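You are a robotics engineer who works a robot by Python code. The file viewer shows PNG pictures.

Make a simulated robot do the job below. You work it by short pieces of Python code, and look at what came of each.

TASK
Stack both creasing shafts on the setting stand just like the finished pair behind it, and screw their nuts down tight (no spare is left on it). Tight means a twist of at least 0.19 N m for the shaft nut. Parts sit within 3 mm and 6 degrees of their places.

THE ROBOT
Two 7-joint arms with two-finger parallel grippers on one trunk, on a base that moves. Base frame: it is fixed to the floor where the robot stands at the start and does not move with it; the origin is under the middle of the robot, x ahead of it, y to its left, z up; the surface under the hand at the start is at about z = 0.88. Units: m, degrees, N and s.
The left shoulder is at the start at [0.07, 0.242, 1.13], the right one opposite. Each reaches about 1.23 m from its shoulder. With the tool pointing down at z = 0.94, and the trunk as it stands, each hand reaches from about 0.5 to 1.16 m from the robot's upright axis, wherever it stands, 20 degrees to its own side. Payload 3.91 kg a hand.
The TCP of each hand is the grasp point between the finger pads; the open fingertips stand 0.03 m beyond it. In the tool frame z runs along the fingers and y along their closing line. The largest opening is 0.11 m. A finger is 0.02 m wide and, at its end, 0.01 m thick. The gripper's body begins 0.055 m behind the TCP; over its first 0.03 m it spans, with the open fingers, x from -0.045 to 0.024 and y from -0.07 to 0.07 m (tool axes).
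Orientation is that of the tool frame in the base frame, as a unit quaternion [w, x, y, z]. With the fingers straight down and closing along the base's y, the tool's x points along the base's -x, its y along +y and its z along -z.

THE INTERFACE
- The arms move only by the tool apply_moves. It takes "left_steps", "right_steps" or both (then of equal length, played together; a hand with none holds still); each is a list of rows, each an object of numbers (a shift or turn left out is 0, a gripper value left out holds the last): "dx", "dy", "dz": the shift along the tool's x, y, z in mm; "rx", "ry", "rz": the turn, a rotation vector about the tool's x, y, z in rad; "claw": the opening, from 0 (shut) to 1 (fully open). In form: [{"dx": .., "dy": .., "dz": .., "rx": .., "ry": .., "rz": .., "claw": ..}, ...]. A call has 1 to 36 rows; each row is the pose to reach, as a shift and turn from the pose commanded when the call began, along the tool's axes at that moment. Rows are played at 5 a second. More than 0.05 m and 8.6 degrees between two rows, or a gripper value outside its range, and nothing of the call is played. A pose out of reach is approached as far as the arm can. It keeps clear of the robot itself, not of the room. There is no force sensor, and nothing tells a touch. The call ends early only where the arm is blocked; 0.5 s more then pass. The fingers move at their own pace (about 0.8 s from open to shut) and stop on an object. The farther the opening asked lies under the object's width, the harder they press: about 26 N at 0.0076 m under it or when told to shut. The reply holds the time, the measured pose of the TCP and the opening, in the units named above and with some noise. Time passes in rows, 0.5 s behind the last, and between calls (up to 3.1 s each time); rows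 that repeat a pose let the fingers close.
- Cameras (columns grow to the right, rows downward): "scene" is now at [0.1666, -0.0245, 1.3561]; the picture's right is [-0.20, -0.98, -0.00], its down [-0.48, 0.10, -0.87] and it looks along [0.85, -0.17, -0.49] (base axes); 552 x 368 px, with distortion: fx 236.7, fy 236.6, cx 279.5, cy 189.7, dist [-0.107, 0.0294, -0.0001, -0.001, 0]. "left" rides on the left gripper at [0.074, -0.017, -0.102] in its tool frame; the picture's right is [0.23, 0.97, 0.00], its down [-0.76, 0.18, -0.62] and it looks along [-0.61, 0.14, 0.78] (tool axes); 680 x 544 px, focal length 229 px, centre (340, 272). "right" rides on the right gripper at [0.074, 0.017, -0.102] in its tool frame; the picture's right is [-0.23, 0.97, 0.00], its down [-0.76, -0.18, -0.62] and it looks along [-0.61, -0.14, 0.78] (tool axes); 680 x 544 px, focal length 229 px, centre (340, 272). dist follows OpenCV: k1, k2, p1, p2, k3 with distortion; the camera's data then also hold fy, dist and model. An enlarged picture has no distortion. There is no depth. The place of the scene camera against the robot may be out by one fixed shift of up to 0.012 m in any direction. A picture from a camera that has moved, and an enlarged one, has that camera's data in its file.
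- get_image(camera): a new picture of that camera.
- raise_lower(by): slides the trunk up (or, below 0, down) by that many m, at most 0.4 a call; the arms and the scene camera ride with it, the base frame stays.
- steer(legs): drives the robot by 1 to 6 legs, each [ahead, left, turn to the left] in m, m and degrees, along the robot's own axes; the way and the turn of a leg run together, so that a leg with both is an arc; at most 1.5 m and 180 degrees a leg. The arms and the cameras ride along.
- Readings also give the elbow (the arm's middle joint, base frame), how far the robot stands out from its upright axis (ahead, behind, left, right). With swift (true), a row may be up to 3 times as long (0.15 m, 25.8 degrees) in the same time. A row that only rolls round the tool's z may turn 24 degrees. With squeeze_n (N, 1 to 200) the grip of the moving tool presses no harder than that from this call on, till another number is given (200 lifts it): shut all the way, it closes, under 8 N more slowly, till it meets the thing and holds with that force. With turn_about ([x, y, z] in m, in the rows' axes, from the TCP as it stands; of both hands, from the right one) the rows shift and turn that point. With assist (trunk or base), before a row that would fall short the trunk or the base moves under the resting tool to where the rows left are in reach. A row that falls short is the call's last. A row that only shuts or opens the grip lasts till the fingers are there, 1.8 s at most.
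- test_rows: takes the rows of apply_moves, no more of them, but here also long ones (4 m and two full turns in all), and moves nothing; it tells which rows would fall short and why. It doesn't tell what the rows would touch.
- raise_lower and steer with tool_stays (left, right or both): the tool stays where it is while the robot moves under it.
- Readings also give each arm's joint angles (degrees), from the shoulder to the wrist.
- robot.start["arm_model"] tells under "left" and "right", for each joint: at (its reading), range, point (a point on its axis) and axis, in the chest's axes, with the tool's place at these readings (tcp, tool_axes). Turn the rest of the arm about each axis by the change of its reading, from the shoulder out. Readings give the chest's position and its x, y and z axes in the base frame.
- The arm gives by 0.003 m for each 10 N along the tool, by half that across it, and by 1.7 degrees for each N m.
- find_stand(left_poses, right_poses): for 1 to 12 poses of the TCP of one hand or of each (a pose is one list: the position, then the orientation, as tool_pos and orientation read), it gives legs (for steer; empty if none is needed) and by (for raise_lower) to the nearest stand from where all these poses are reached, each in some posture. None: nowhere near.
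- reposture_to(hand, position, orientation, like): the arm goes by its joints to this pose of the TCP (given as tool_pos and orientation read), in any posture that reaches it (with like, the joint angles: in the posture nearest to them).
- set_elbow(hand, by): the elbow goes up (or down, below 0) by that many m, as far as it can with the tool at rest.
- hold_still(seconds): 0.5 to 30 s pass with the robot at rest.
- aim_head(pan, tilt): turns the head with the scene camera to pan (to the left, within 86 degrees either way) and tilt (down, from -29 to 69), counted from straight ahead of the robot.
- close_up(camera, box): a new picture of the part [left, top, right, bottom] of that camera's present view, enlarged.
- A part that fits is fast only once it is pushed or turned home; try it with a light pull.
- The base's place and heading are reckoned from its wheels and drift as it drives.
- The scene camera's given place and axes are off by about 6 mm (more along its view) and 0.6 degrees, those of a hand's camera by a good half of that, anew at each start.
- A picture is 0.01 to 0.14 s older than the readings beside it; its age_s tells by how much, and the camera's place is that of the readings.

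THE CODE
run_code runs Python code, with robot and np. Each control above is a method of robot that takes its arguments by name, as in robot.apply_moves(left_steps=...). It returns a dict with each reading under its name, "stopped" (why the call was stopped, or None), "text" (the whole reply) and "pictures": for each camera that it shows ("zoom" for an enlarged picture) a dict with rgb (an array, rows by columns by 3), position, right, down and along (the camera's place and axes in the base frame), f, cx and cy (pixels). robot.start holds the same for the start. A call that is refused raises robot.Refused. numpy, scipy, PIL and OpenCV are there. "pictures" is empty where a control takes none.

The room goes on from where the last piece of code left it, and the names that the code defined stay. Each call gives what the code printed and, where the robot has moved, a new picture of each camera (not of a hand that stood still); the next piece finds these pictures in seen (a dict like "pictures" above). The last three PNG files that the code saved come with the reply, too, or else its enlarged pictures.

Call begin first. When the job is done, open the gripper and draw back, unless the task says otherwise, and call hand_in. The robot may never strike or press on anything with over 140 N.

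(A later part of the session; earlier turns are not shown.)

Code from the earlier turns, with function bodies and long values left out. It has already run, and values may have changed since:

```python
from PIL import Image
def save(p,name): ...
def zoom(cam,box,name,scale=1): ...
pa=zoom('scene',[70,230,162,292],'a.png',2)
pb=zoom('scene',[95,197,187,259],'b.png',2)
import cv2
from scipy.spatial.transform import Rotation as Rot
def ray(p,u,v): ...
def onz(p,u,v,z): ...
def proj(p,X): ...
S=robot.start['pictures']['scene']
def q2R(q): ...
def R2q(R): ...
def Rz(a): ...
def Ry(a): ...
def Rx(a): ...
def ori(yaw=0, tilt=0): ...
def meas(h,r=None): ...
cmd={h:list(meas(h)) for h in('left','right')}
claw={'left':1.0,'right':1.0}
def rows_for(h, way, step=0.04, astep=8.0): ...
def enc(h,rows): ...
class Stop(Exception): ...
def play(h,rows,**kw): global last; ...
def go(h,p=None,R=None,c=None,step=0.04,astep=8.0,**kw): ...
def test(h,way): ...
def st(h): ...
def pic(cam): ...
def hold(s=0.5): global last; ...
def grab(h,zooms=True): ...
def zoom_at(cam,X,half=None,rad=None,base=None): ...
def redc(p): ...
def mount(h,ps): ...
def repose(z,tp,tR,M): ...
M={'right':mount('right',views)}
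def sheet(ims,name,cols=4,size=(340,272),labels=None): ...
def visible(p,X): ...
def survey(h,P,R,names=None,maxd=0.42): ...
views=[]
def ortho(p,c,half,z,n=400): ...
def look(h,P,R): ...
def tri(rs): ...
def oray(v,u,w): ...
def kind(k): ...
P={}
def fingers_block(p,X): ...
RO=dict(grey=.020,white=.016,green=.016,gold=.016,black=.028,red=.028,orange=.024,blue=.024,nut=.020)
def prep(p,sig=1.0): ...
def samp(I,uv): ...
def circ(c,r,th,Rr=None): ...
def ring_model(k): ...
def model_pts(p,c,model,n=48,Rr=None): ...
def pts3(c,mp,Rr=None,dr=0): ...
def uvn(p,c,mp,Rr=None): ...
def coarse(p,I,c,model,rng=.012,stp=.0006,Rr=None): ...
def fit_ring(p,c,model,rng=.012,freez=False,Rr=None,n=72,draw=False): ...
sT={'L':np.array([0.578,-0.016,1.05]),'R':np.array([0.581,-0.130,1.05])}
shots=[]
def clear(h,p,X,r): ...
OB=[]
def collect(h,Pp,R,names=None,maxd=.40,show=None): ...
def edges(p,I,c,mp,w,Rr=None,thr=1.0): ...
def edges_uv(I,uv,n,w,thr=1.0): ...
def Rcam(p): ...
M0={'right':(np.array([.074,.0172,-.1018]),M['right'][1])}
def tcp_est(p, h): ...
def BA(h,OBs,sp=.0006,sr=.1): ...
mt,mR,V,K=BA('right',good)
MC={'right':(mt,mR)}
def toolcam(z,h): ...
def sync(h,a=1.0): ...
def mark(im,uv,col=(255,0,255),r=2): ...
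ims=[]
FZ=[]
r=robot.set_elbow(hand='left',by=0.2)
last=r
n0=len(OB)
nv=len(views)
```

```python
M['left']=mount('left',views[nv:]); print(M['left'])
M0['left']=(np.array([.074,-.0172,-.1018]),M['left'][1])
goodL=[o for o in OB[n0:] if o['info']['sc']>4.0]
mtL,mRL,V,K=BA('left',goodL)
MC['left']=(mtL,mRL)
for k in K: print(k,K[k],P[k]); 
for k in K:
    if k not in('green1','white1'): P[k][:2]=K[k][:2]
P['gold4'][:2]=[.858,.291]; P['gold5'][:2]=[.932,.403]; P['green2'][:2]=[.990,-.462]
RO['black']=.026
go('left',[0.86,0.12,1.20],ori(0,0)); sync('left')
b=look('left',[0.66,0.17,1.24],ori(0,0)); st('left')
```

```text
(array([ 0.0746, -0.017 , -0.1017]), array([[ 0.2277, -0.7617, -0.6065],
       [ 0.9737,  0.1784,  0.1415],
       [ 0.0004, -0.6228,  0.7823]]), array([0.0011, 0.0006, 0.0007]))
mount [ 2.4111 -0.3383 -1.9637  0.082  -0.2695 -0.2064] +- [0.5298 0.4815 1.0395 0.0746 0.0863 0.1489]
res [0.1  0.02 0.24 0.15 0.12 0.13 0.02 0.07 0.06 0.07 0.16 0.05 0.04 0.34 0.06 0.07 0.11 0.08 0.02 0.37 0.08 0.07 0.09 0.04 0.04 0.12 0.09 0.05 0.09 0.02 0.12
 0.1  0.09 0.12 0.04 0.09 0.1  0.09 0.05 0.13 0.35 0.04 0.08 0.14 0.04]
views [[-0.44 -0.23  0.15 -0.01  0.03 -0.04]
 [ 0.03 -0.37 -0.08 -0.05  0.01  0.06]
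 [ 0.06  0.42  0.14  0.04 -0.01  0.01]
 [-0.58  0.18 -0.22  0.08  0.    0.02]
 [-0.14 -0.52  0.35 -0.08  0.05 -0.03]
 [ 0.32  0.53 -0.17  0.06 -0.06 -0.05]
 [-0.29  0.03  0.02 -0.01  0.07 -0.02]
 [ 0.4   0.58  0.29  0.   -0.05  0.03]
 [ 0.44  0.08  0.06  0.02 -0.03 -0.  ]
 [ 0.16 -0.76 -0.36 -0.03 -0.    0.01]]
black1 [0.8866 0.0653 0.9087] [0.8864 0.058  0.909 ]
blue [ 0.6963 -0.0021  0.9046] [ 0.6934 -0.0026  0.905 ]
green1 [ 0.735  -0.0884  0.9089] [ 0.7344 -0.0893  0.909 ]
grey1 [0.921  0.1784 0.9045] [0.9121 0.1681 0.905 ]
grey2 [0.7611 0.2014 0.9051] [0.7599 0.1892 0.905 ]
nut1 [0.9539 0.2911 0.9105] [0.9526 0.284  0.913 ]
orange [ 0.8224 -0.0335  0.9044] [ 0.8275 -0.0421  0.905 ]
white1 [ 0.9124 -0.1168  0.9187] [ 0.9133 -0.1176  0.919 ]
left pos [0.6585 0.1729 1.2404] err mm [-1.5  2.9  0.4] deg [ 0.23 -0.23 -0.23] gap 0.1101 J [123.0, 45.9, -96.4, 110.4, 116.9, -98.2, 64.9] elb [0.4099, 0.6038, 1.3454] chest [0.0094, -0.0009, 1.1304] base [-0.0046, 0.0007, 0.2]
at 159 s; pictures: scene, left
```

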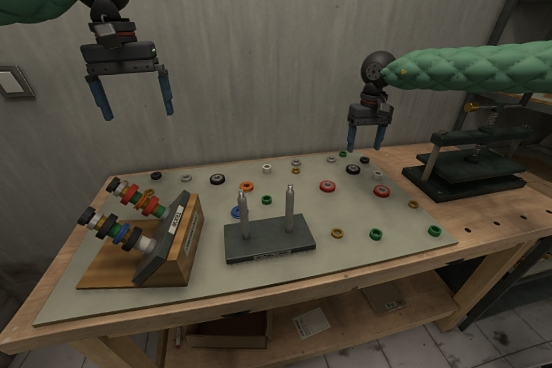

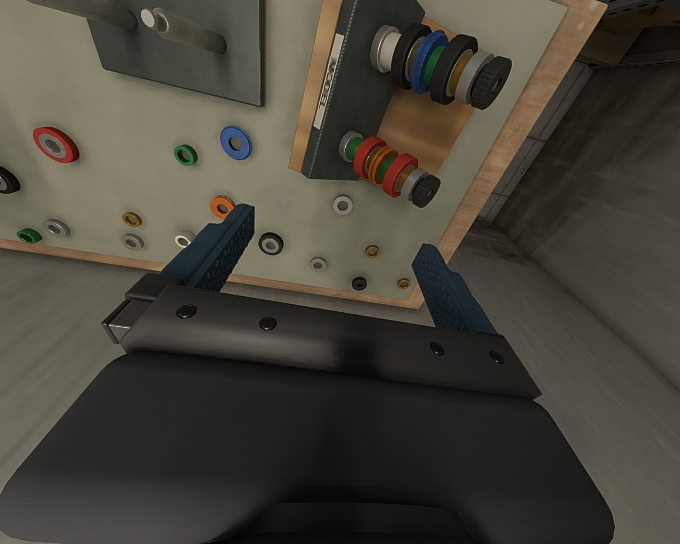

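```python
def cam(h,z,tcp=None):
    # picture with the calibrated mount
    tp,tR=tcp if tcp is not None else tcp_est(dict(z,tcp=meas(h)),h)
    return repose(z,tp,tR,MC[h])
b1=b
za=robot.close_up(camera='left',box=[360,5,520,133])['pictures']['zoom']; zb=robot.close_up(camera='left',box=[325,115,450,215])['pictures']['zoom']
Xn=tri([ray(cam('left',b),490,82),ray(pa,88,100)]); Xf=tri([ray(cam('left',b),427,190),ray(pb,97,87)]); print(Xn,Xf)
Xn0=tri([ray(cam('left',b),378,46),ray(pa,468,272)]); Xf0=tri([ray(cam('left',b),346,144),ray(pb,420,268)]); print(Xn0,Xf0)
b=look('left',[0.60,0.03,1.20],ori(0,0)); st('left')
zc=zoom_at('left',(Xn[0]+Xn0[0])/2,half=100); zd=zoom_at('left',(Xf[0]+Xf0[0])/2,half=75)
sheet([za,zb,zc,zd],'a.png',cols=2,size=(680,544))
```

```text
(array([0.5481, 0.2882, 1.0578]), [np.float64(6.28), np.float64(6.28)]) (array([0.6544, 0.276 , 1.0638]), [np.float64(4.76), np.float64(4.76)])
(array([0.5362, 0.1873, 0.9577]), [np.float64(4.35), np.float64(4.35)]) (array([0.6466, 0.1761, 0.9544]), [np.float64(3.61), np.float64(3.61)])
left pos [0.5986 0.0335 1.2027] err mm [-1.4  3.5  2.7] deg [-0.11 -0.   -0.34] gap 0.1101 J [122.4, 34.9, -95.9, 115.8, 118.9, -90.0, 79.3] elb [0.4637, 0.5234, 1.3772] chest [0.01, -0.0029, 1.13] base [-0.0046, 0.0007, 0.2]
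at 161 s; pictures: scene, left, a.png
```

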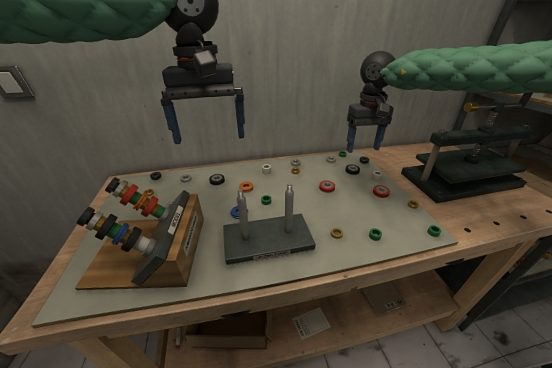

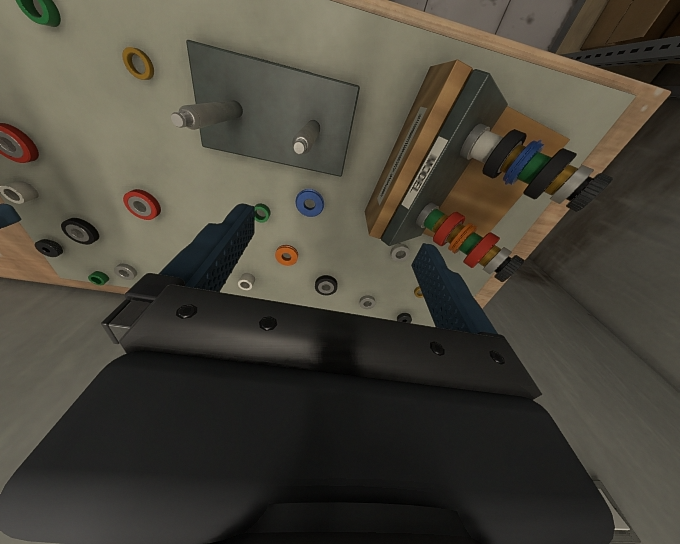

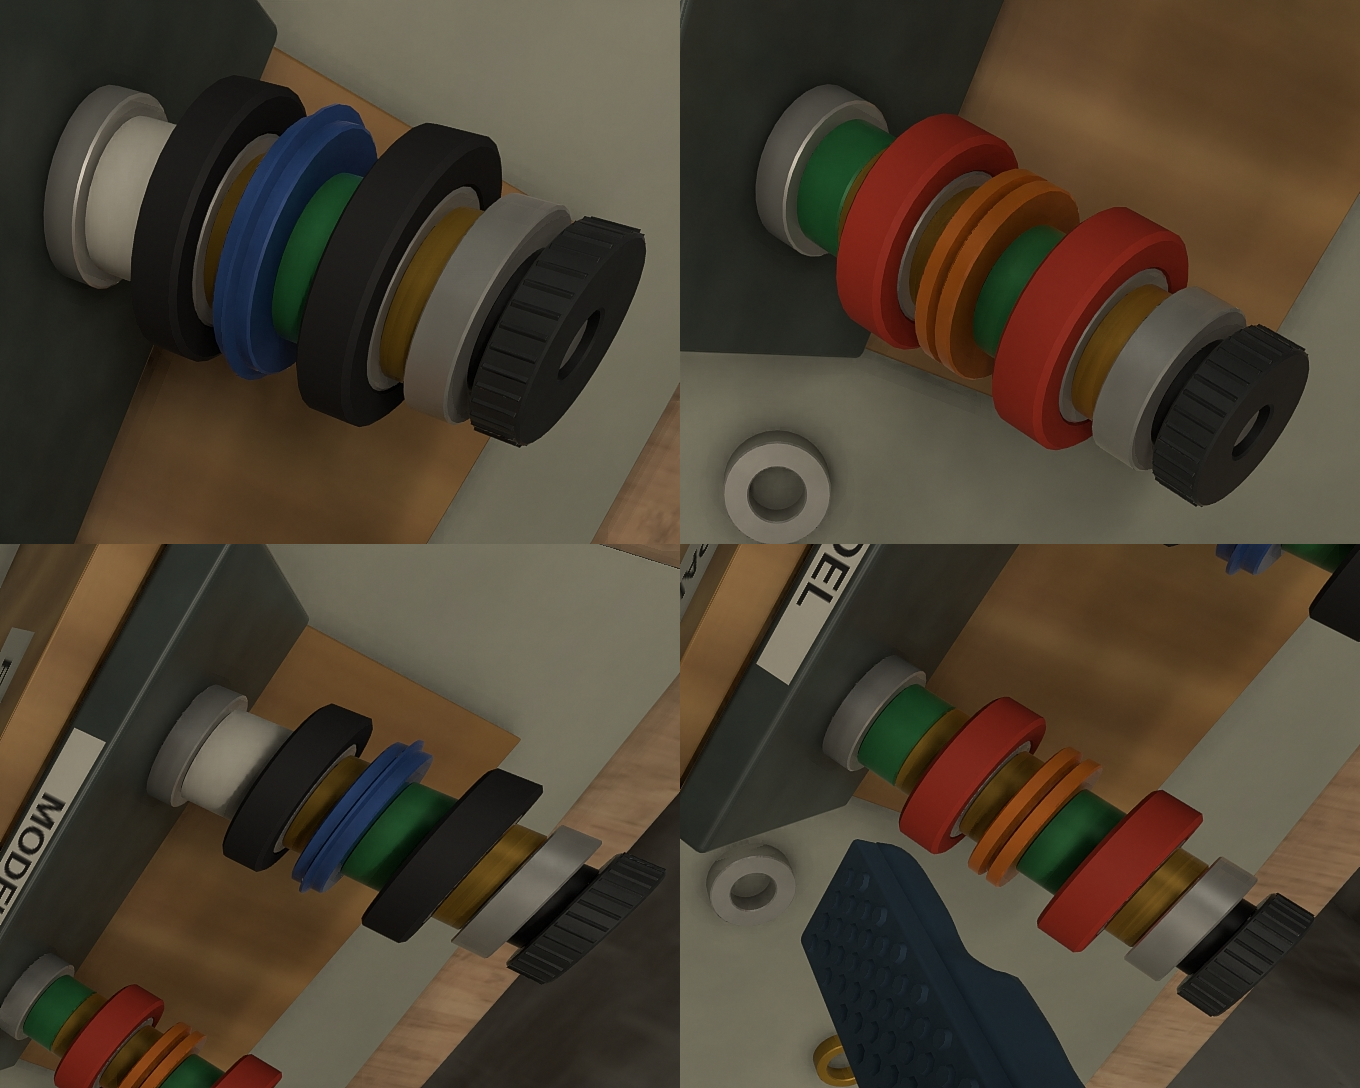

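```python
vr=repose(views[10],*tcp_est(views[10],'right'),MC['right']); vl=repose(views[-1],*tcp_est(views[-1],'left'),MC['left']); vr2=repose(views[13],*tcp_est(views[13],'right'),MC['right'])
for a,c,d in zip([(275,81),(501,2),(486,146),(311,192)],[(187,41),(359,86),(343,175),(202,146)],[(317,156),(506,103),None,(341,238)]):
    print(tri([ray(vr,*a),ray(vl,*c)]+([ray(vr2,*d)] if d else [])))
print(tri([ray(vr,526,111),ray(vl,299,147)]),tri([ray(vr,340,160),ray(vl,177,120)]))
vl2=repose(views[-2],*tcp_est(views[-2],'left'),MC['left'])
print('wedge far bottom',tri([ray(vr,519,180),ray(vl,365,212)]),'top',tri([ray(vr,572,205),ray(vl,369,236)]),'near top',tri([ray(vr2,600,27),ray(vl,431,67)]))
print('model nuts',tri([ray(vl2,495,83),ray(vl,597,194)]),tri([ray(vl2,429,194),ray(vl,514,270)]))
for h in('right','left'):
  for s in 'LR':
    for yw in (0,-45,-135,-180,135,45):
        R=ori(yw,-38); out=[]
        y_=yw if h=='right' and yw<=45 else (yw-360 if h=='right' else (yw if yw<=120 else yw-360))
        n=3; way=[(sT[s]+[0,0,.05],ori(y_*i/n,-38*i/n)) for i in range(1,n+1)]+[(sT[s]+[0,0,-.125],R)]
        print(h,s,yw,test(h,way)[:230].replace('\n',' '))
```

```text
(array([ 0.5194, -0.1793,  0.9078]), [np.float64(0.73), np.float64(1.14), np.float64(0.93)])
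(array([0.514 , 0.039 , 0.9104]), [np.float64(0.43), np.float64(0.27), np.float64(0.18)])
(array([0.6312, 0.0447, 0.9104]), [np.float64(1.3), np.float64(1.3)])
(array([ 0.637 , -0.1758,  0.9133]), [np.float64(0.17), np.float64(0.05), np.float64(0.14)])
(array([ 0.5741, -0.0132,  1.06  ]), [np.float64(0.53), np.float64(0.53)]) (array([ 0.5759, -0.1222,  1.0616]), [np.float64(0.53), np.float64(0.53)])
wedge far bottom (array([0.6896, 0.1018, 0.8978]), [np.float64(0.61), np.float64(0.61)]) top (array([0.6881, 0.1006, 0.9893]), [np.float64(0.3), np.float64(0.3)]) near top (array([0.4723, 0.1296, 0.8896]), [np.float64(0.24), np.float64(0.24)])
model nuts (array([0.5457, 0.2952, 1.0682]), [np.float64(1.02), np.float64(1.02)]) (array([0.6558, 0.2862, 1.0634]), [np.float64(1.39), np.float64(1.39)])
right L 0 right hand would fall short: row 1, 2, 3, 4 (row 1: the arm would meet the other arm; short by 0.066 m and 3.0 degrees; another posture of the arm reaches the last pose; with assist the robot looks for a place from which the rows 
right L -45 right hand would fall short: row 1, 2, 3 (row 1: the arm would meet the other arm; short by 0.058 m and 2.0 degrees; another posture of the arm reaches the last pose; with assist the robot looks for a place from which the rows are
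right L -135 right hand would fall short: row 1, 2 (row 1: the arm would meet the other arm; short by 0.048 m and 5.0 degrees; another posture of the arm reaches the last pose; with assist the robot looks for a place from which the rows are in
right L -180 right hand would fall short: row 1, 2, 4 (row 1: the arm would meet the other arm; short by 0.043 m and 6.0 degrees; another posture of the arm reaches the last pose; with assist the robot looks for a place from which the rows are
right L 135 right hand would fall short: row 1, 2, 3, 4 (row 1: the arm would meet the other arm; short by 0.037 m and 7.0 degrees; another posture of the arm reaches the last pose; with assist the robot looks for a place from which the rows 
right L 45 right hand would fall short: row 1, 2, 3, 4 (row 1: the arm would meet the other arm; short by 0.072 m and 3.0 degrees; another posture of the arm reaches the last pose; with assist the robot looks for a place from which the rows 
right R 0 every row is in reach
right R -45 every row is in reach
right R -135 every row is in reach
right R -180 every row is in reach
right R 135 right hand would fall short: row 3, 4 (row 3: the arm would meet the other arm; short by 0.0 m and 116.0 degrees; another posture of the arm reaches the last pose; with assist the robot looks for a place from which the rows are in
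right R 45 right hand would fall short: row 3, 4 (row 3: the arm would meet the other arm; short by 0.0 m and 3.0 degrees; another posture of the arm reaches the last pose; with assist the robot looks for a place from which the rows are in r
left L 0 every row is in reach
left L -45 every row is in reach
left L -135 every row is in reach
left L -180 every row is in reach
left L 135 left hand would fall short: row 3, 4 (row 3: joint 3, 7 at its end (1 is at the shoulder); short by 0.002 m and 17.0 degrees; another posture of the arm reaches the last pose; with assist the robot looks for a place from which the
left L 45 every row is in reach
left R 0 every row is in reach
left R -45 every row is in reach
left R -135 every row is in reach
left R -180 every row is in reach
left R 135 left hand would fall short: row 3, 4 (row 3: joint 5, 7 at its end (1 is at the shoulder); short by 0.002 m and 9.0 degrees; another posture of the arm reaches the last pose; with assist the robot looks for a place from which the 
left R 45 every row is in reach
at 161 s; pictures: scene
```

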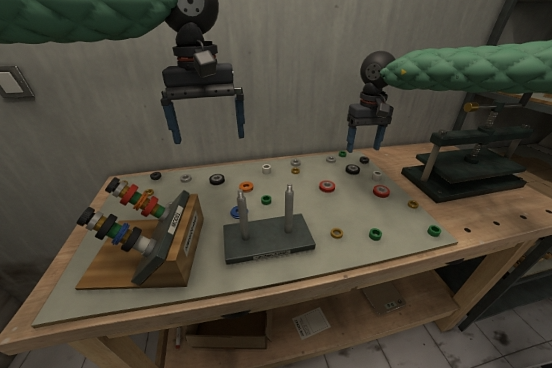

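```python
sync('left'); go('left',[0.72,0.36,1.26],ori(0,0)); sync('left')
sync('right'); go('right',[0.62,-0.33,1.15],ori(-125,0)); hold(.5); sync('right'); st('right')
zs_=zoom_at('scene',cmd['right'][0]+[0,0,.11],half=110)
Image.fromarray(zs_['rgb']).resize((1104,736),Image.LANCZOS).save('a.png')
tp,tR=meas('right')
im=np.array(Image.open('a.png'))
for x in(-.05,0,.05,.1):
    for z in(0.03,0,-.05,-.1,-.15,-.2):
        mark(im,proj(zs_,tp+tR@[x,0,z])*2)
Image.fromarray(im).save('a.png')
```

```text
right pos [ 0.6178 -0.3315  1.1497] err mm [0. 0. 0.] deg [ 0. -0.  0.] gap 0.0767 J [-27.4, 125.1, 39.1, 120.0, -60.4, 80.3, -8.1] elb [0.2499, -0.6719, 1.4101] chest [0.0091, -0.0003, 1.1299] base [-0.0046, 0.0007, 0.2]
at 168 s; pictures: scene, right, left, a.png
```

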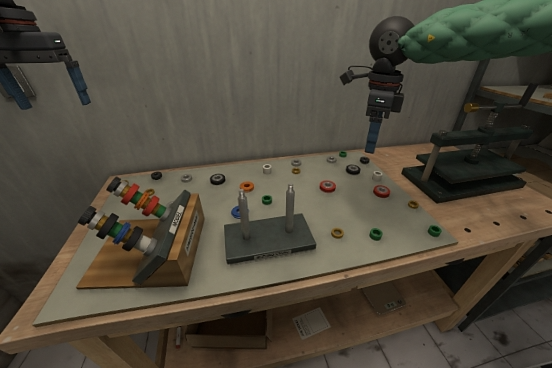

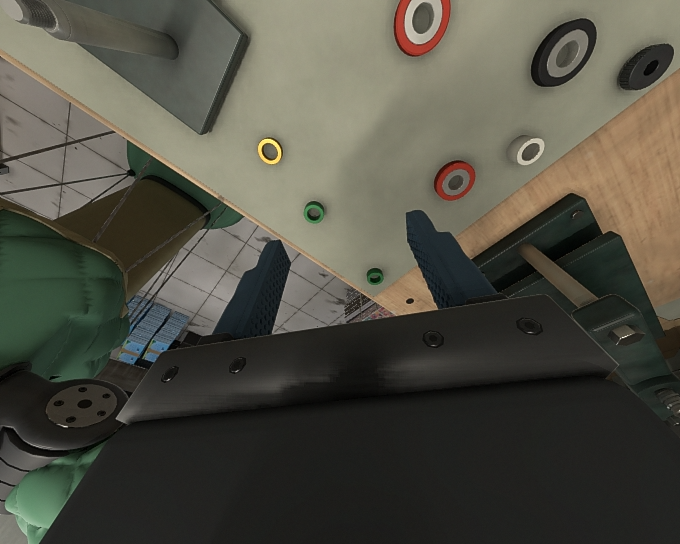

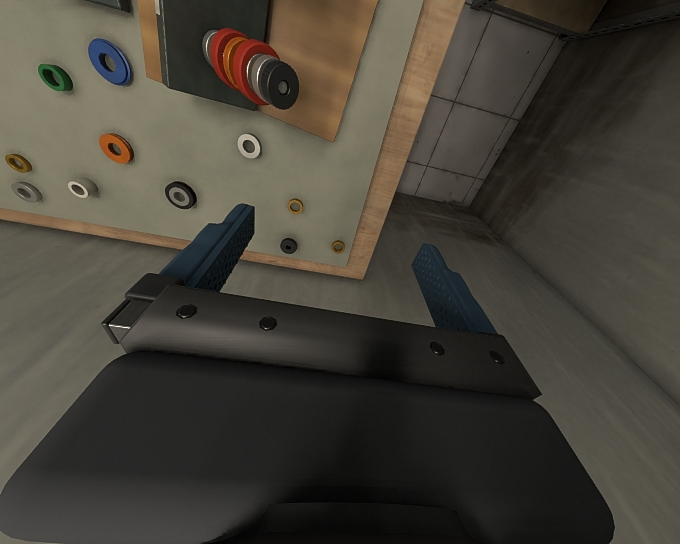

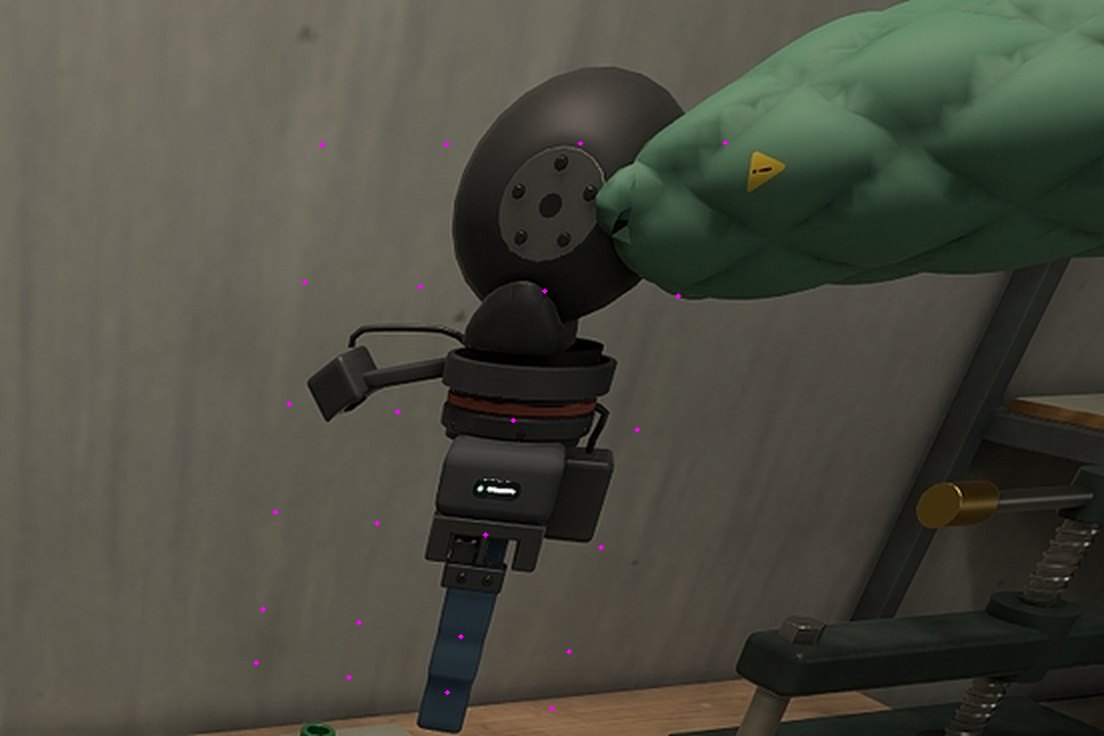

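```python
R0p=robot.start['pictures']['right']
print('knob',tri([ray(S,468,134),ray(R0p,110,411)]))
print('bar nut',tri([ray(S,441,159),ray(views[1],95,405)]))
print('base corner',tri([ray(S,433,224),ray(R0p,241,206)]),tri([ray(S,401,196),ray(R0p,285,290)]))
def segd(X,a,b):
    a=np.array(a);b=np.array(b); t=np.clip((X-a)@(b-a)/((b-a)@(b-a)),0,1); return np.linalg.norm(X-a-t[:,None]*(b-a),axis=1)
def boxd(X,lo,hi): return np.linalg.norm(np.maximum(np.maximum(np.array(lo)-X,X-np.array(hi)),0),axis=1)
def hand_pts(p,R,gap=.07):
    L=[]
    for y in np.linspace(-.075,.075,7):
        for x in(-.024,.024):
            for z in(-.04,-.09): L.append((x,y,z,0))
    for y in(-.04,0,.04):
        for z in(-.052,-.09): L.append((-.046,y,z,0))
    for s in(-1,1):
        for z in(.02,0,-.02): L.append((0,s*(gap/2+.008),z,.012))
    L+=[(0,0,-.11,.04),(0,0,-.19,.055),(.082,0,-.112,.032),(.05,0,-.12,.015)]
    L=np.array(L); return p+L[:,:3]@R.T,L[:,3]
def clearance(p,R,elbow=None,gap=.07,skip=()):
    X,r=hand_pts(np.array(p),R,gap)
    if elbow is not None:
        w=p+R@[0,0,-.19]; t=np.linspace(0.08,1,12)[:,None]; X=np.r_[X,w+t*(np.array(elbow)-w)]; r=np.r_[r,np.full(12,.06)]
    D=dict(model=boxd(X,[.46,.095,0],[.72,.20,1.02]),model2=boxd(X,[.46,.095,0],[.73,.38,.94]),mn=segd(X,(.536,.187,.958),(.546,.295,1.068))-.03,mf=segd(X,(.647,.176,.954),(.656,.286,1.063))-.03,
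      plate=boxd(X,[.513,-.18,0],[.638,.045,.914]),L=segd(X,np.r_[sT['L'][:2],.92],sT['L'])-.028,R=segd(X,np.r_[sT['R'][:2],.92],sT['R'])-.028,
      pbase=boxd(X,[.61,-1.1,0],[.83,-.60,.93]),press=boxd(X,[.63,-1.1,0],[.81,-.63,1.08]),handle=boxd(X,[.58,-1.1,0],[.86,-.66,1.25]),wall=1.06-X[:,0])
    for k in P:
        if k not in done and k not in skip: D[k]=np.hypot(np.maximum(np.hypot(X[:,0]-P[k][0],X[:,1]-P[k][1])-RO[kind(k)],0),np.maximum(X[:,2]-P[k][2],0))
    out=sorted([(round(float((d-r).min())*1000),k) for k,d in D.items() if k not in skip]); return out[:3]
done=set()
last=robot.raise_lower(by=0.15); sync('left'); sync('right'); st('left'); st('right')
TH=36
def grip_tool(th): # lowest finger corner (plus 1 mm to the camera side) in tool axes, and world-up in tool axes
    if th==0: return np.array([0,0,.03]),np.array([0,0,-1.])
    s,c=np.sin(np.radians(th)),np.cos(np.radians(th))
    return np.array([-.0095,0,.03])+.0015*np.array([c,0,s]),np.array([s,0,-c])
print(ori(0,-TH).T@[0,0,1],grip_tool(TH))
ZM=0.893
Hh=dict(grey=.012,white=.026,green=.016,gold=.010,black=.016,red=.016,orange=.012,blue=.012,nut=.018)
def pick_pose(k,yaw,th=TH,dz=0):
    R=ori(yaw,-th); g,_=grip_tool(th); return np.r_[P[k][:2],ZM+.0015+dz]-R@g,R
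for k in P:
    print(k,[(yw,clearance(*pick_pose(k,yw),gap=2*RO[kind(k)]+.02,skip=(k,))[0]) for yw in(-90,-120,-150,-180,-210,-240,-270,0)])
```

```text
knob (array([ 0.765 , -0.7979,  1.1555]), [np.float64(4.84), np.float64(4.84)])
bar nut (array([ 0.7208, -0.6569,  1.0944]), [np.float64(4.86), np.float64(4.86)])
base corner (array([ 0.6311, -0.6298,  0.9014]), [np.float64(7.86), np.float64(7.86)]) (array([ 0.8331, -0.6425,  0.8905]), [np.float64(3.51), np.float64(3.51)])
left pos [0.7217 0.3614 1.4092] err mm [0. 0. 0.] deg [-0.  0. -0.] gap 0.1101 J [123.6, 56.4, -98.7, 99.8, 111.5, -105.6, 45.2] elb [0.347, 0.6721, 1.4569] chest [0.0101, 0.0003, 1.2776] base [-0.0046, 0.0007, 0.2]
right pos [ 0.6186 -0.33    1.2987] err mm [0. 0. 0.] deg [ 0. -0.  0.] gap 0.0767 J [-27.4, 125.0, 39.3, 119.9, -60.4, 80.5, -8.1] elb [0.2483, -0.6717, 1.5562] chest [0.0101, 0.0003, 1.2776] base [-0.0046, 0.0007, 0.2]
[ 0.5878  0.     -0.809 ] (array([-0.0083,  0.    ,  0.0309]), array([ 0.5878,  0.    , -0.809 ]))
grey1 [(-90, (31, 'black1')), (-120, (33, 'black1')), (-150, (34, 'black1')), (-180, (38, 'black1')), (-210, (40, 'nut1')), (-240, (31, 'nut1')), (-270, (30, 'nut1')), (0, (-39, 'wall'))]
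grey2 [(-90, (-12, 'model2')), (-120, (-37, 'model')), (-150, (-40, 'model')), (-180, (-39, 'model')), (-210, (-58, 'mf')), (-240, (-34, 'mf')), (-270, (-12, 'model2')), (0, (19, 'model2'))]
grey3 [(-90, (0, 'gold1')), (-120, (0, 'gold1')), (-150, (15, 'gold1')), (-180, (31, 'gold1')), (-210, (31, 'gold1')), (-240, (15, 'gold1')), (-270, (1, 'gold1')), (0, (-73, 'wall'))]
grey4 [(-90, (30, 'green2')), (-120, (19, 'green2')), (-150, (14, 'green2')), (-180, (20, 'green2')), (-210, (34, 'black2')), (-240, (33, 'black2')), (-270, (30, 'wall')), (0, (-73, 'wall'))]
white1 [(-90, (40, 'gold1')), (-120, (37, 'gold1')), (-150, (40, 'gold1')), (-180, (40, 'orange')), (-210, (39, 'orange')), (-240, (38, 'orange')), (-270, (39, 'orange')), (0, (-31, 'wall'))]
white2 [(-90, (-53, 'press')), (-120, (-37, 'press')), (-150, (8, 'press')), (-180, (23, 'pbase')), (-210, (23, 'black2')), (-240, (22, 'black2')), (-270, (18, 'red2')), (0, (28, 'black2'))]
green1 [(-90, (36, 'plate')), (-120, (22, 'R')), (-150, (-23, 'R')), (-180, (-31, 'R')), (-210, (-25, 'L')), (-240, (22, 'L')), (-270, (31, 'model')), (0, (29, 'blue'))]
green2 [(-90, (-5, 'wall')), (-120, (13, 'wall')), (-150, (14, 'grey4')), (-180, (19, 'grey4')), (-210, (28, 'nut2')), (-240, (13, 'wall')), (-270, (-5, 'wall')), (0, (-108, 'wall'))]
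green3 [(-90, (71, 'gold2')), (-120, (69, 'green4')), (-150, (56, 'gold2')), (-180, (44, 'gold2')), (-210, (43, 'gold2')), (-240, (40, 'gold2')), (-270, (35, 'R')), (0, (43, 'gold2'))]
green4 [(-90, (19, 'handle')), (-120, (58, 'handle')), (-150, (71, 'gold3')), (-180, (88, 'gold3')), (-210, (71, 'green3')), (-240, (68, 'gold3')), (-270, (58, 'gold3')), (0, (44, 'gold3'))]
gold1 [(-90, (-1, 'grey3')), (-120, (-1, 'grey3')), (-150, (13, 'grey3')), (-180, (30, 'grey3')), (-210, (28, 'white1')), (-240, (13, 'grey3')), (-270, (-1, 'grey3')), (0, (-14, 'wall'))]
gold2 [(-90, (31, 'green3')), (-120, (33, 'green3')), (-150, (32, 'plate')), (-180, (28, 'plate')), (-210, (18, 'R')), (-240, (-8, 'R')), (-270, (-57, 'R')), (0, (27, 'R'))]
gold3 [(-90, (-55, 'handle')), (-120, (-35, 'handle')), (-150, (7, 'press')), (-180, (12, 'pbase')), (-210, (16, 'pbase')), (-240, (31, 'pbase')), (-270, (34, 'red2')), (0, (12, 'pbase'))]
gold4 [(-90, (30, 'nut1')), (-120, (36, 'model2')), (-150, (17, 'model')), (-180, (-5, 'mf')), (-210, (32, 'mf')), (-240, (36, 'model2')), (-270, (30, 'nut1')), (0, (24, 'wall'))]
gold5 [(-90, (32, 'nut1')), (-120, (31, 'nut1')), (-150, (34, 'nut1')), (-180, (47, 'gold4')), (-210, (59, 'nut1')), (-240, (71, 'wall')), (-270, (53, 'wall')), (0, (-50, 'wall'))]
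black1 [(-90, (35, 'orange')), (-120, (37, 'orange')), (-150, (35, 'orange')), (-180, (23, 'model')), (-210, (28, 'model')), (-240, (39, 'grey1')), (-270, (37, 'grey1')), (0, (-5, 'wall'))]
black2 [(-90, (24, 'white2')), (-120, (20, 'white2')), (-150, (21, 'white2')), (-180, (23, 'white2')), (-210, (20, 'white2')), (-240, (23, 'white2')), (-270, (37, 'grey4')), (0, (23, 'wall'))]
red1 [(-90, (59, 'black2')), (-120, (58, 'black2')), (-150, (75, 'red2')), (-180, (76, 'red2')), (-210, (64, 'R')), (-240, (68, 'R')), (-270, (57, 'gold1')), (0, (56, 'black2'))]
red2 [(-90, (-23, 'press')), (-120, (-7, 'press')), (-150, (34, 'white2')), (-180, (38, 'gold3')), (-210, (36, 'gold3')), (-240, (33, 'gold3')), (-270, (21, 'white2')), (0, (20, 'white2'))]
orange [(-90, (30, 'white1')), (-120, (30, 'green1')), (-150, (32, 'green1')), (-180, (30, 'green1')), (-210, (34, 'green1')), (-240, (19, 'model')), (-270, (31, 'black1')), (0, (32, 'white1'))]
blue [(-90, (4, 'plate')), (-120, (-21, 'R')), (-150, (-29, 'L')), (-180, (-63, 'L')), (-210, (-11, 'L')), (-240, (-9, 'model')), (-270, (-19, 'model')), (0, (22, 'model'))]
nut1 [(-90, (30, 'gold4')), (-120, (35, 'gold4')), (-150, (36, 'gold4')), (-180, (36, 'gold4')), (-210, (36, 'gold4')), (-240, (35, 'gold4')), (-270, (30, 'gold4')), (0, (-72, 'wall'))]
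nut2 [(-90, (4, 'handle')), (-120, (-23, 'handle')), (-150, (-8, 'press')), (-180, (28, 'black2')), (-210, (30, 'black2')), (-240, (29, 'green2')), (-270, (30, 'black2')), (0, (-35, 'wall'))]
at 170 s; pictures: scene, right, left
```

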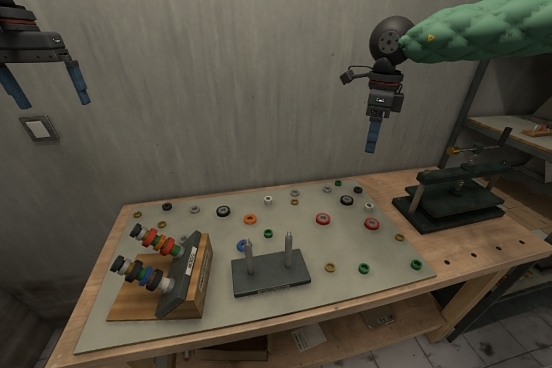

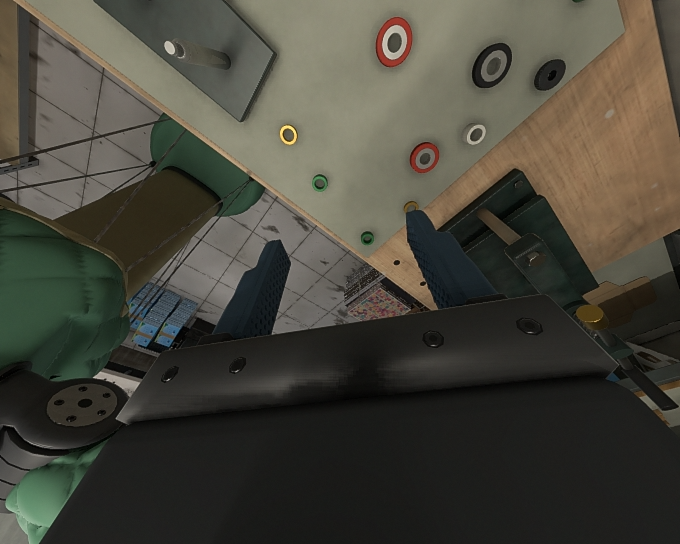

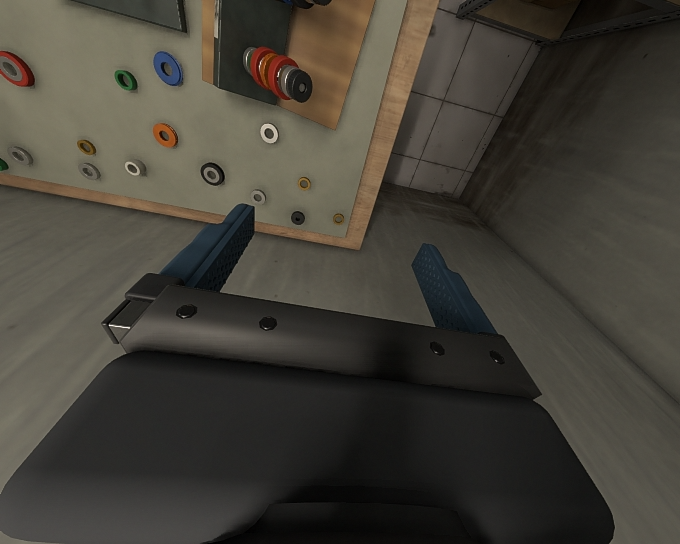

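```python
ims=[]
for i in (0,6):
    z=shots[i]; v=views[z['view']]; z2=repose(z,*tcp_est(v,'right'),MC['right'])
    c,info=fit_ring(z2,sT['L'],[(.005,0,'all')],rng=.003,freez=False); print(c,info)
    # side-on rectification in the vertical plane through the axis
    d=c-z2['position']; d[2]=0; d/=np.linalg.norm(d); e=np.array([-d[1],d[0],0])
    im=cv2.resize(z['rgb'],None,fx=2,fy=2,interpolation=cv2.INTER_CUBIC)
    th=np.linspace(0,6.283,60)
    for r,dz,col in((.005,0,(255,0,255)),(.006,-.002,(0,255,255)),(.007,-.017,(255,255,0)),(.010,-.023,(255,0,0)),(.010,-.06,(255,0,0)),(.010,-.148,(0,255,0))):
        mark(im,proj(z2,circ(c+[0,0,dz],r,th))*2+.5,col,1.5)
    u,v_=proj(z2,c+[0,0,-.012])[0]*2; ims.append(im[max(0,int(v_)-350):int(v_)+350,max(0,int(u)-400):int(u)+400].copy())
sheet(ims,'a.png',cols=2,size=(800,700))
```

```text
[ 0.5741 -0.014   1.0621] {'sc': 5.83, 'ok': 1.0, 'med': 0.109}
[ 0.574  -0.0145  1.0621] {'sc': 5.72, 'ok': 1.0, 'med': 0.076}
at 170 s; pictures: a.png
```

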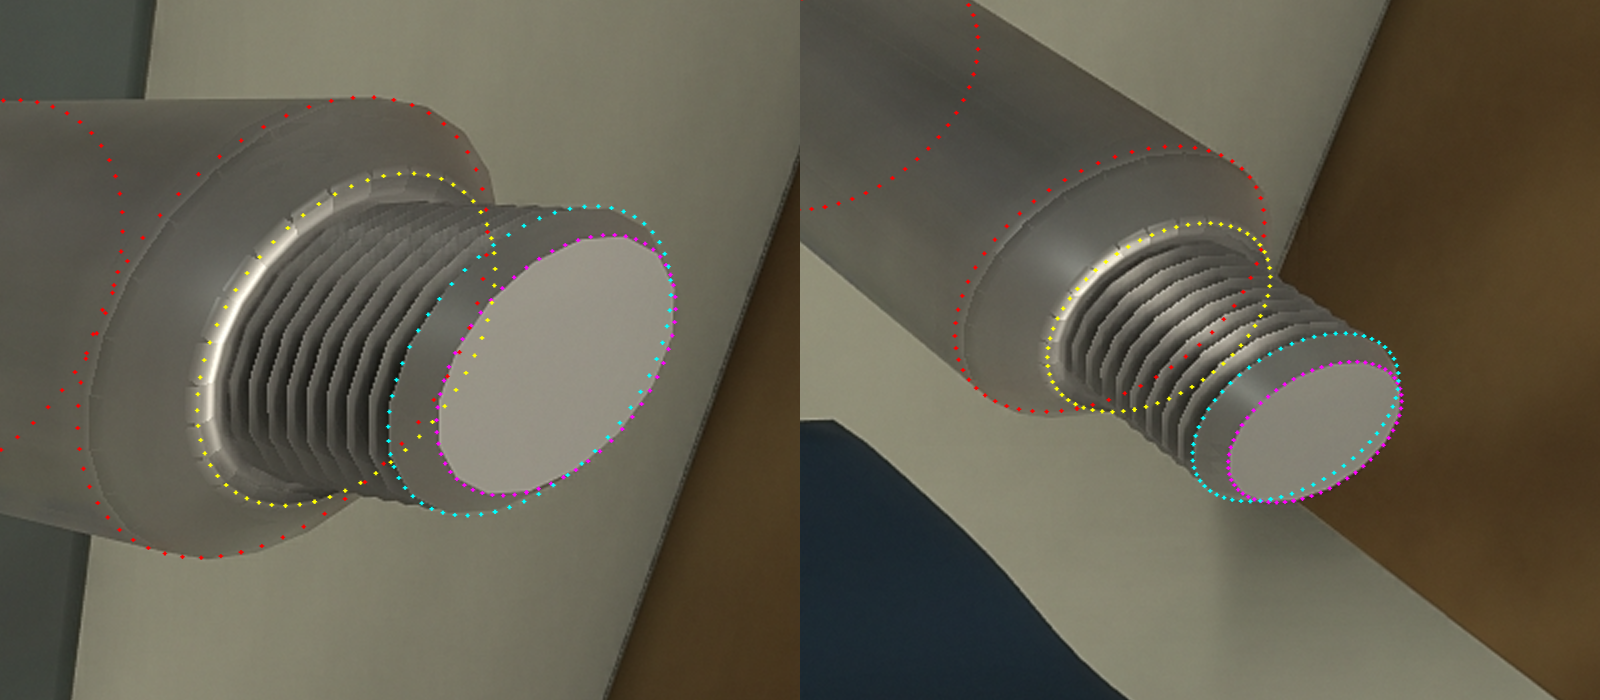

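```python
yawnow={'right':-125.,'left':0.}; tiltnow={'right':0.,'left':0.}
def fuse(h,b,a):
    tp,tR=tcp_est(b,h); e=tp-cmd[h][0]
    cmd[h][0]=cmd[h][0]+a*e; cmd[h][1]=Rot.from_rotvec(a*Rot.from_matrix(tR@cmd[h][1].T).as_rotvec()).as_matrix()@cmd[h][1]; return e
def see(h,a=0.4,wait=0.5):
    if wait: hold(wait)
    b=grab(h); e=fuse(h,b,a); b=repose(b,*cmd[h],MC[h]); b['e']=e; return b
def zc(h,b,X,rad=None,half=None):
    return repose(zoom_at(h,X,rad=rad,half=half,base=b),*cmd[h],MC[h])
def travel(h,tip,yaw,th,c=None,zsafe=1.13,step=.045):
    # tip: world place of the finger corner; goes up, over with turn, and stays at zsafe or above
    g0,_=grip_tool(tiltnow[h]); t0=cmd[h][0]+cmd[h][1]@g0; y0,th0=yawnow[h],tiltnow[h]
    way=[]; 
    if t0[2]<zsafe-.002:
        way.append((cmd[h][0]+[0,0,zsafe-t0[2]],cmd[h][1],None,step)); t0=np.r_[t0[:2],zsafe]
    t1=np.array([tip[0],tip[1],max(tip[2],zsafe)])
    n=int(max(1,np.ceil(np.linalg.norm(t1-t0)/.04),np.ceil(np.hypot(yaw-y0,th-th0)/7.6)))
    g1,_=grip_tool(th)
    for i in range(1,n+1):
        f=i/n; R=ori(y0+(yaw-y0)*f,-(th0+(th-th0)*f)); way.append((t0+(t1-t0)*f-R@(g0+(g1-g0)*f),R,c,.049))
    yawnow[h]=yaw; tiltnow[h]=th
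    play(h,rows_for(h,way,step,8.4))
def tipnow(h): return cmd[h][0]+cmd[h][1]@grip_tool(tiltnow[h])[0]
def totip(h,tip,step=.03,c=None,**kw):
    R=ori(yawnow[h],-tiltnow[h]); return go(h,np.array(tip)-R@grip_tool(tiltnow[h])[0],R,c=c,step=step,**kw)
def clr(h,dz=0,skip=()):
    return clearance(cmd[h][0]+[0,0,dz],cmd[h][1],np.array(last[h+'_elbow'])+[0,0,dz*.7],gap=last[h+'_finger_gap'],skip=skip)
def see_ring(h,k,a=.4,rng=.004):
    b=see(h,a); z=zc(h,b,P[k],rad=.045); c,info=fit_ring(z,P[k],ring_model(k),rng=rng,draw=True)
    c2,i2=fit_ring(z,c,ring_model(k),rng=0,freez=True)
    im=info.pop('im'); print(k,'seen',c,'z by size %.4f'%c2[2],info,'tip-ring mm',((tipnow(h)-c)*1000).round(1),'e',(b['e']*1000).round(1)); P[k][:2]=c[:2]
    return im
for k in P: P[k][2]=ZM+Hh[kind(k)]
def approach(h,k,yaw,th=TH,over=.06):
    op=(2*RO[kind(k)]+.022)/.11
    travel(h,np.r_[P[k][:2],1.13],yaw,th,c=op); see(h,.9,0)
    print('clear',clr(h,ZM+over-tipnow(h)[2],skip=(k,)))
    totip(h,np.r_[P[k][:2],ZM+over],step=.04)
    im=see_ring(h,k,.8,rng=.008); print('clear at grip',clr(h,ZM+.0015-tipnow(h)[2],skip=(k,))); st(h); return im
im=approach('right','grey3',-185); sheet([im],'a.png',1,(680,544))
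```

```text
clear [(71, 'gold1'), (82, 'white1'), (83, 'wall')]
grey3 seen [ 0.9539 -0.242   0.905 ] z by size 0.8963 {'sc': 4.85, 'ok': 0.94, 'med': 0.305} tip-ring mm [-1.6  1.5 86.9] e [-3.6  0.6 48.6]
clear at grip [(32, 'gold1'), (37, 'white1'), (80, 'grey4')]
right pos [ 0.9404 -0.2392  1.0314] err mm [-0.46  0.35  9.69] deg [-0.01 -0.   -0.01] gap 0.0616 J [-65.1, 146.2, 43.0, 95.9, -114.1, 42.3, 82.3] elb [0.5016, -0.5217, 1.4511] chest [0.0123, 0.0006, 1.2808] base [-0.0046, 0.0007, 0.2]
at 176 s; pictures: scene, right, a.png
```

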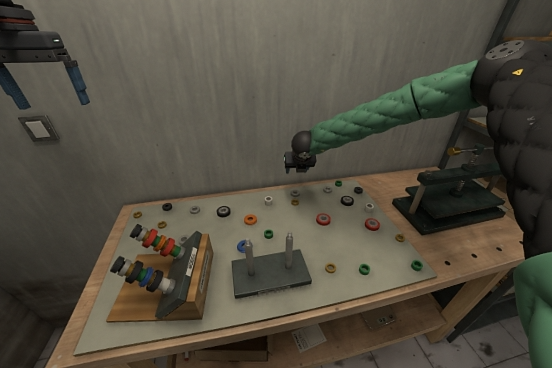

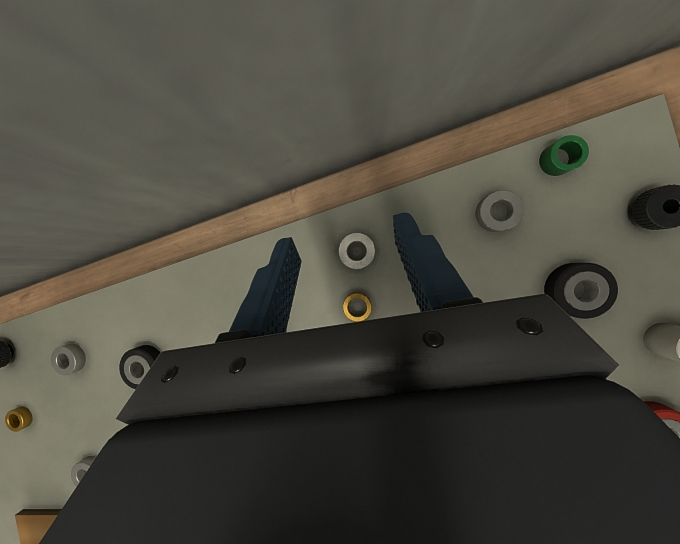

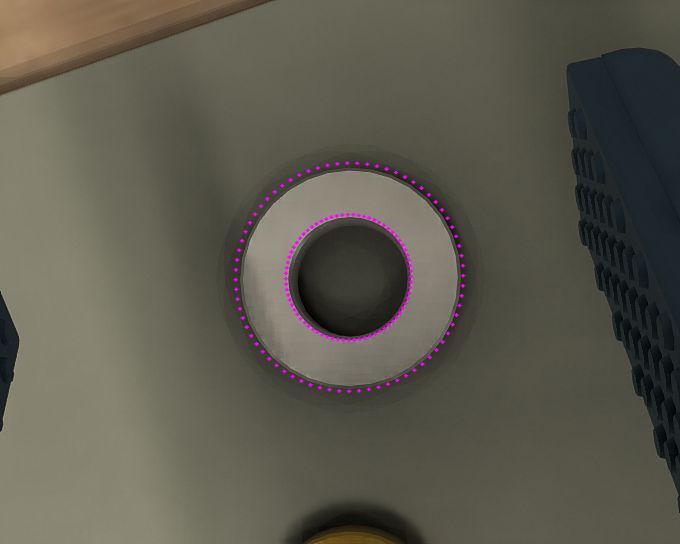

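```python
LOG=[]
def play(h,rows,**kw):
    global last
    i=0
    while i<len(rows):
        ch=rows[i:i+36]
        for j,(pi,Ri,c) in enumerate(ch):
            if np.degrees(Rot.from_matrix(cmd[h][1].T@Ri).magnitude())>170: ch=ch[:j]; break
        r=robot.apply_moves(**{h+'_steps':enc(h,ch)},**kw); last=r; i+=len(ch); LOG.append(r['text'])
        for _,_,c in ch:
            if c is not None: claw[h]=c
        p,R=meas(h); ep=np.linalg.norm(p-ch[-1][0]); er=np.degrees(Rot.from_matrix(R.T@ch[-1][1]).magnitude())
        extra=[l for l in r['text'].split('\n') if ('short' in l or 'block' in l)]
        if r['stopped'] or extra or ep>.012 or er>3:
            cmd[h]=list(meas(h)); print('STOPPED',ep,er,r['text']); raise Stop(r['stopped'])
        cmd[h]=[ch[-1][0].copy(),ch[-1][1].copy()]
    return r
sync('right')
travel('right',[0.60,-0.36,1.32],-120,0); hold(); sync('right'); st('right')
try:
    last=robot.reposture_to(hand='right',position=[float(x) for x in cmd['right'][0]],orientation=R2q(cmd['right'][1]),like=[115,50,-95,118,-75,90,-10]); print(last['text'])
except robot.Refused as e: print('refused',e)
sync('right')
```

```text
right pos [ 0.6056 -0.3638  1.3498] err mm [0. 0. 0.] deg [ 0. -0.  0.] gap 0.0616 J [-32.7, 116.9, 53.1, 118.3, -62.4, 93.3, -11.9] elb [0.2364, -0.7112, 1.498] chest [0.0106, -0.0001, 1.2803] base [-0.0046, 0.0007, 0.2]
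time: 190.8
left_tool_pos: [0.7209, 0.3596, 1.4097]
left_orientation: [-0.001, -0.002, 1.0, 0.001]
left_finger_gap: 0.1101
left_joint angles: [123.4, 56.5, -98.5, 99.9, 111.4, -105.7, 45.3]
left_elbow: [0.3483, 0.6735, 1.4573]
right_tool_pos: [0.6044, -0.3631, 1.3496]
right_orientation: [0.0, 0.866, 0.5, 0.001]
right_finger_gap: 0.0616
right_joint angles: [118.4, 67.4, -91.8, 118.3, -68.6, 105.7, -6.4]
right_elbow: [0.2841, -0.7289, 1.3969]
trunk travel left (down, up): [-0.725, 0.215]
robot x, y, heading: [-0.0046, 0.0007, 0.2]
stands out: [0.785, 0.27, 0.761, 0.812]
chest position: [0.0105, 0.0001, 1.279]
chest axes: [[1.0, 0.0, -0.008], [0.0, 1.0, 0.0002], [0.008, -0.0002, 1.0]]
head pan, tilt: [-11.4, 35.0]
at 191 s; pictures: scene, right
```

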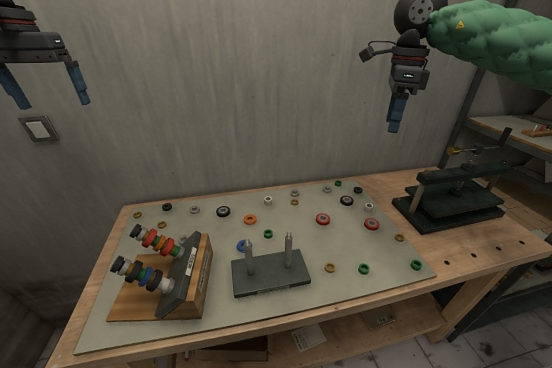

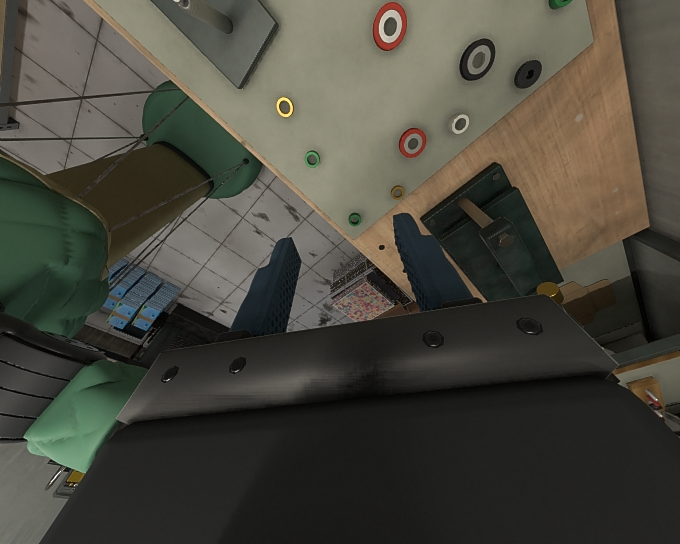

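```python
im=approach('right','grey3',-185); sheet([im],'a.png',1,(680,544)); print(LOG[-1])
```

```text
clear [(62, 'handle'), (69, 'gold1'), (80, 'white1')]
grey3 seen [ 0.9528 -0.2408  0.905 ] z by size 0.9070 {'sc': 6.32, 'ok': 1.0, 'med': 0.125} tip-ring mm [ 2.2 -2.1 45.1] e [ 1.5 -1.  -3.5]
clear at grip [(33, 'gold1'), (38, 'white1'), (54, 'handle')]
right pos [ 0.9442 -0.2423  0.9799] err mm [ 0.49 -0.44 -0.12] deg [ 0.03 -0.04  0.12] gap 0.0616 J [91.0, 43.0, -105.8, 94.0, -125.8, 57.8, 70.5] elb [0.4917, -0.5875, 1.2715] chest [0.0136, 0.0005, 1.2757] base [-0.0046, 0.0007, 0.2]
time: 195.7
left_tool_pos: [0.7203, 0.3605, 1.41]
left_orientation: [-0.001, -0.002, 1.0, 0.001]
left_finger_gap: 0.1101
left_joint angles: [123.8, 56.5, -98.4, 100.1, 111.6, -106.0, 45.4]
left_elbow: [0.3452, 0.6753, 1.4563]
right_tool_pos: [0.9438, -0.2426, 0.9805]
right_orientation: [0.013, 0.95, -0.039, 0.308]
right_finger_gap: 0.0616
right_joint angles: [91.0, 43.0, -105.8, 94.1, -125.9, 57.8, 70.6]
right_elbow: [0.4905, -0.5825, 1.2752]
right joints allow a turn about the tool's z of: [140.0, -260.0]
trunk travel left (down, up): [-0.725, 0.215]
robot x, y, heading: [-0.0046, 0.0007, 0.2]
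stands out: [0.973, 0.27, 0.763, 0.678]
chest position: [0.0125, 0.0009, 1.2752]
chest axes: [[1.0, 0.0, -0.0099], [0.0, 1.0, -0.0008], [0.0099, 0.0008, 1.0]]
head pan, tilt: [-11.4, 35.0]
at 196 s; pictures: scene, right, a.png
```

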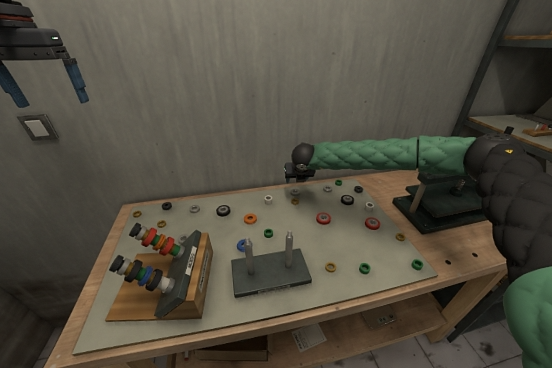

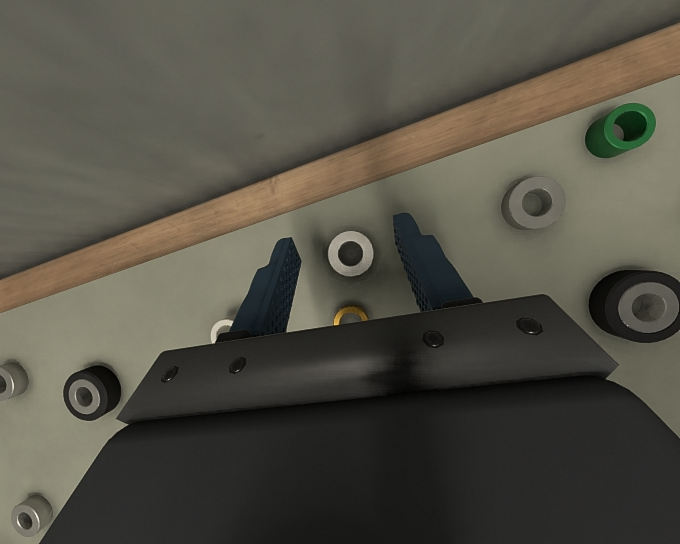

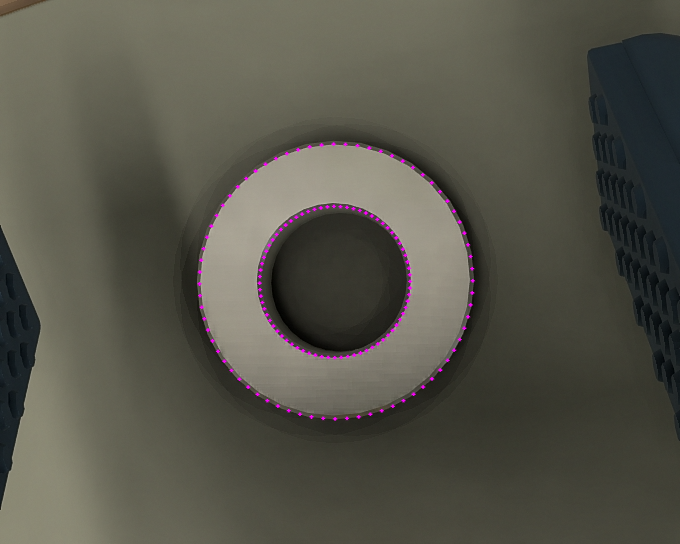

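```python
def descend(h,k,zt=.0015):
    ims=[]
    totip(h,np.r_[P[k][:2],ZM+max(.020,zt+.012)],step=.02); ims.append(see_ring(h,k,.5))
    totip(h,np.r_[P[k][:2],ZM+zt],step=.010); ims.append(see_ring(h,k,.4))
    return ims
ims=descend('right','grey3'); sheet(ims,'a.png',2,(680,544)); st('right')
```

```text
grey3 seen [ 0.9542 -0.2407  0.905 ] z by size 0.9040 {'sc': 6.32, 'ok': 1.0, 'med': 0.157} tip-ring mm [-1.8 -1.   8.3] e [-0.7 -1.8  0.6]
grey3 seen [ 0.9539 -0.2401  0.905 ] z by size 0.9045 {'sc': 6.32, 'ok': 1.0, 'med': 0.135} tip-ring mm [  0.7  -1.4 -10.1] e [ 0.8 -2.2  0.9]
right pos [ 0.9439 -0.2425  0.9258] err mm [ 0.75 -1.9   1.08] deg [ 0.13  0.02 -0.12] gap 0.0616 J [86.8, 42.0, -106.1, 92.1, -129.8, 55.2, 73.3] elb [0.4918, -0.579, 1.2432] chest [0.0134, 0.0017, 1.2786] base [-0.0046, 0.0007, 0.2]
at 200 s; pictures: scene, right, a.png
```

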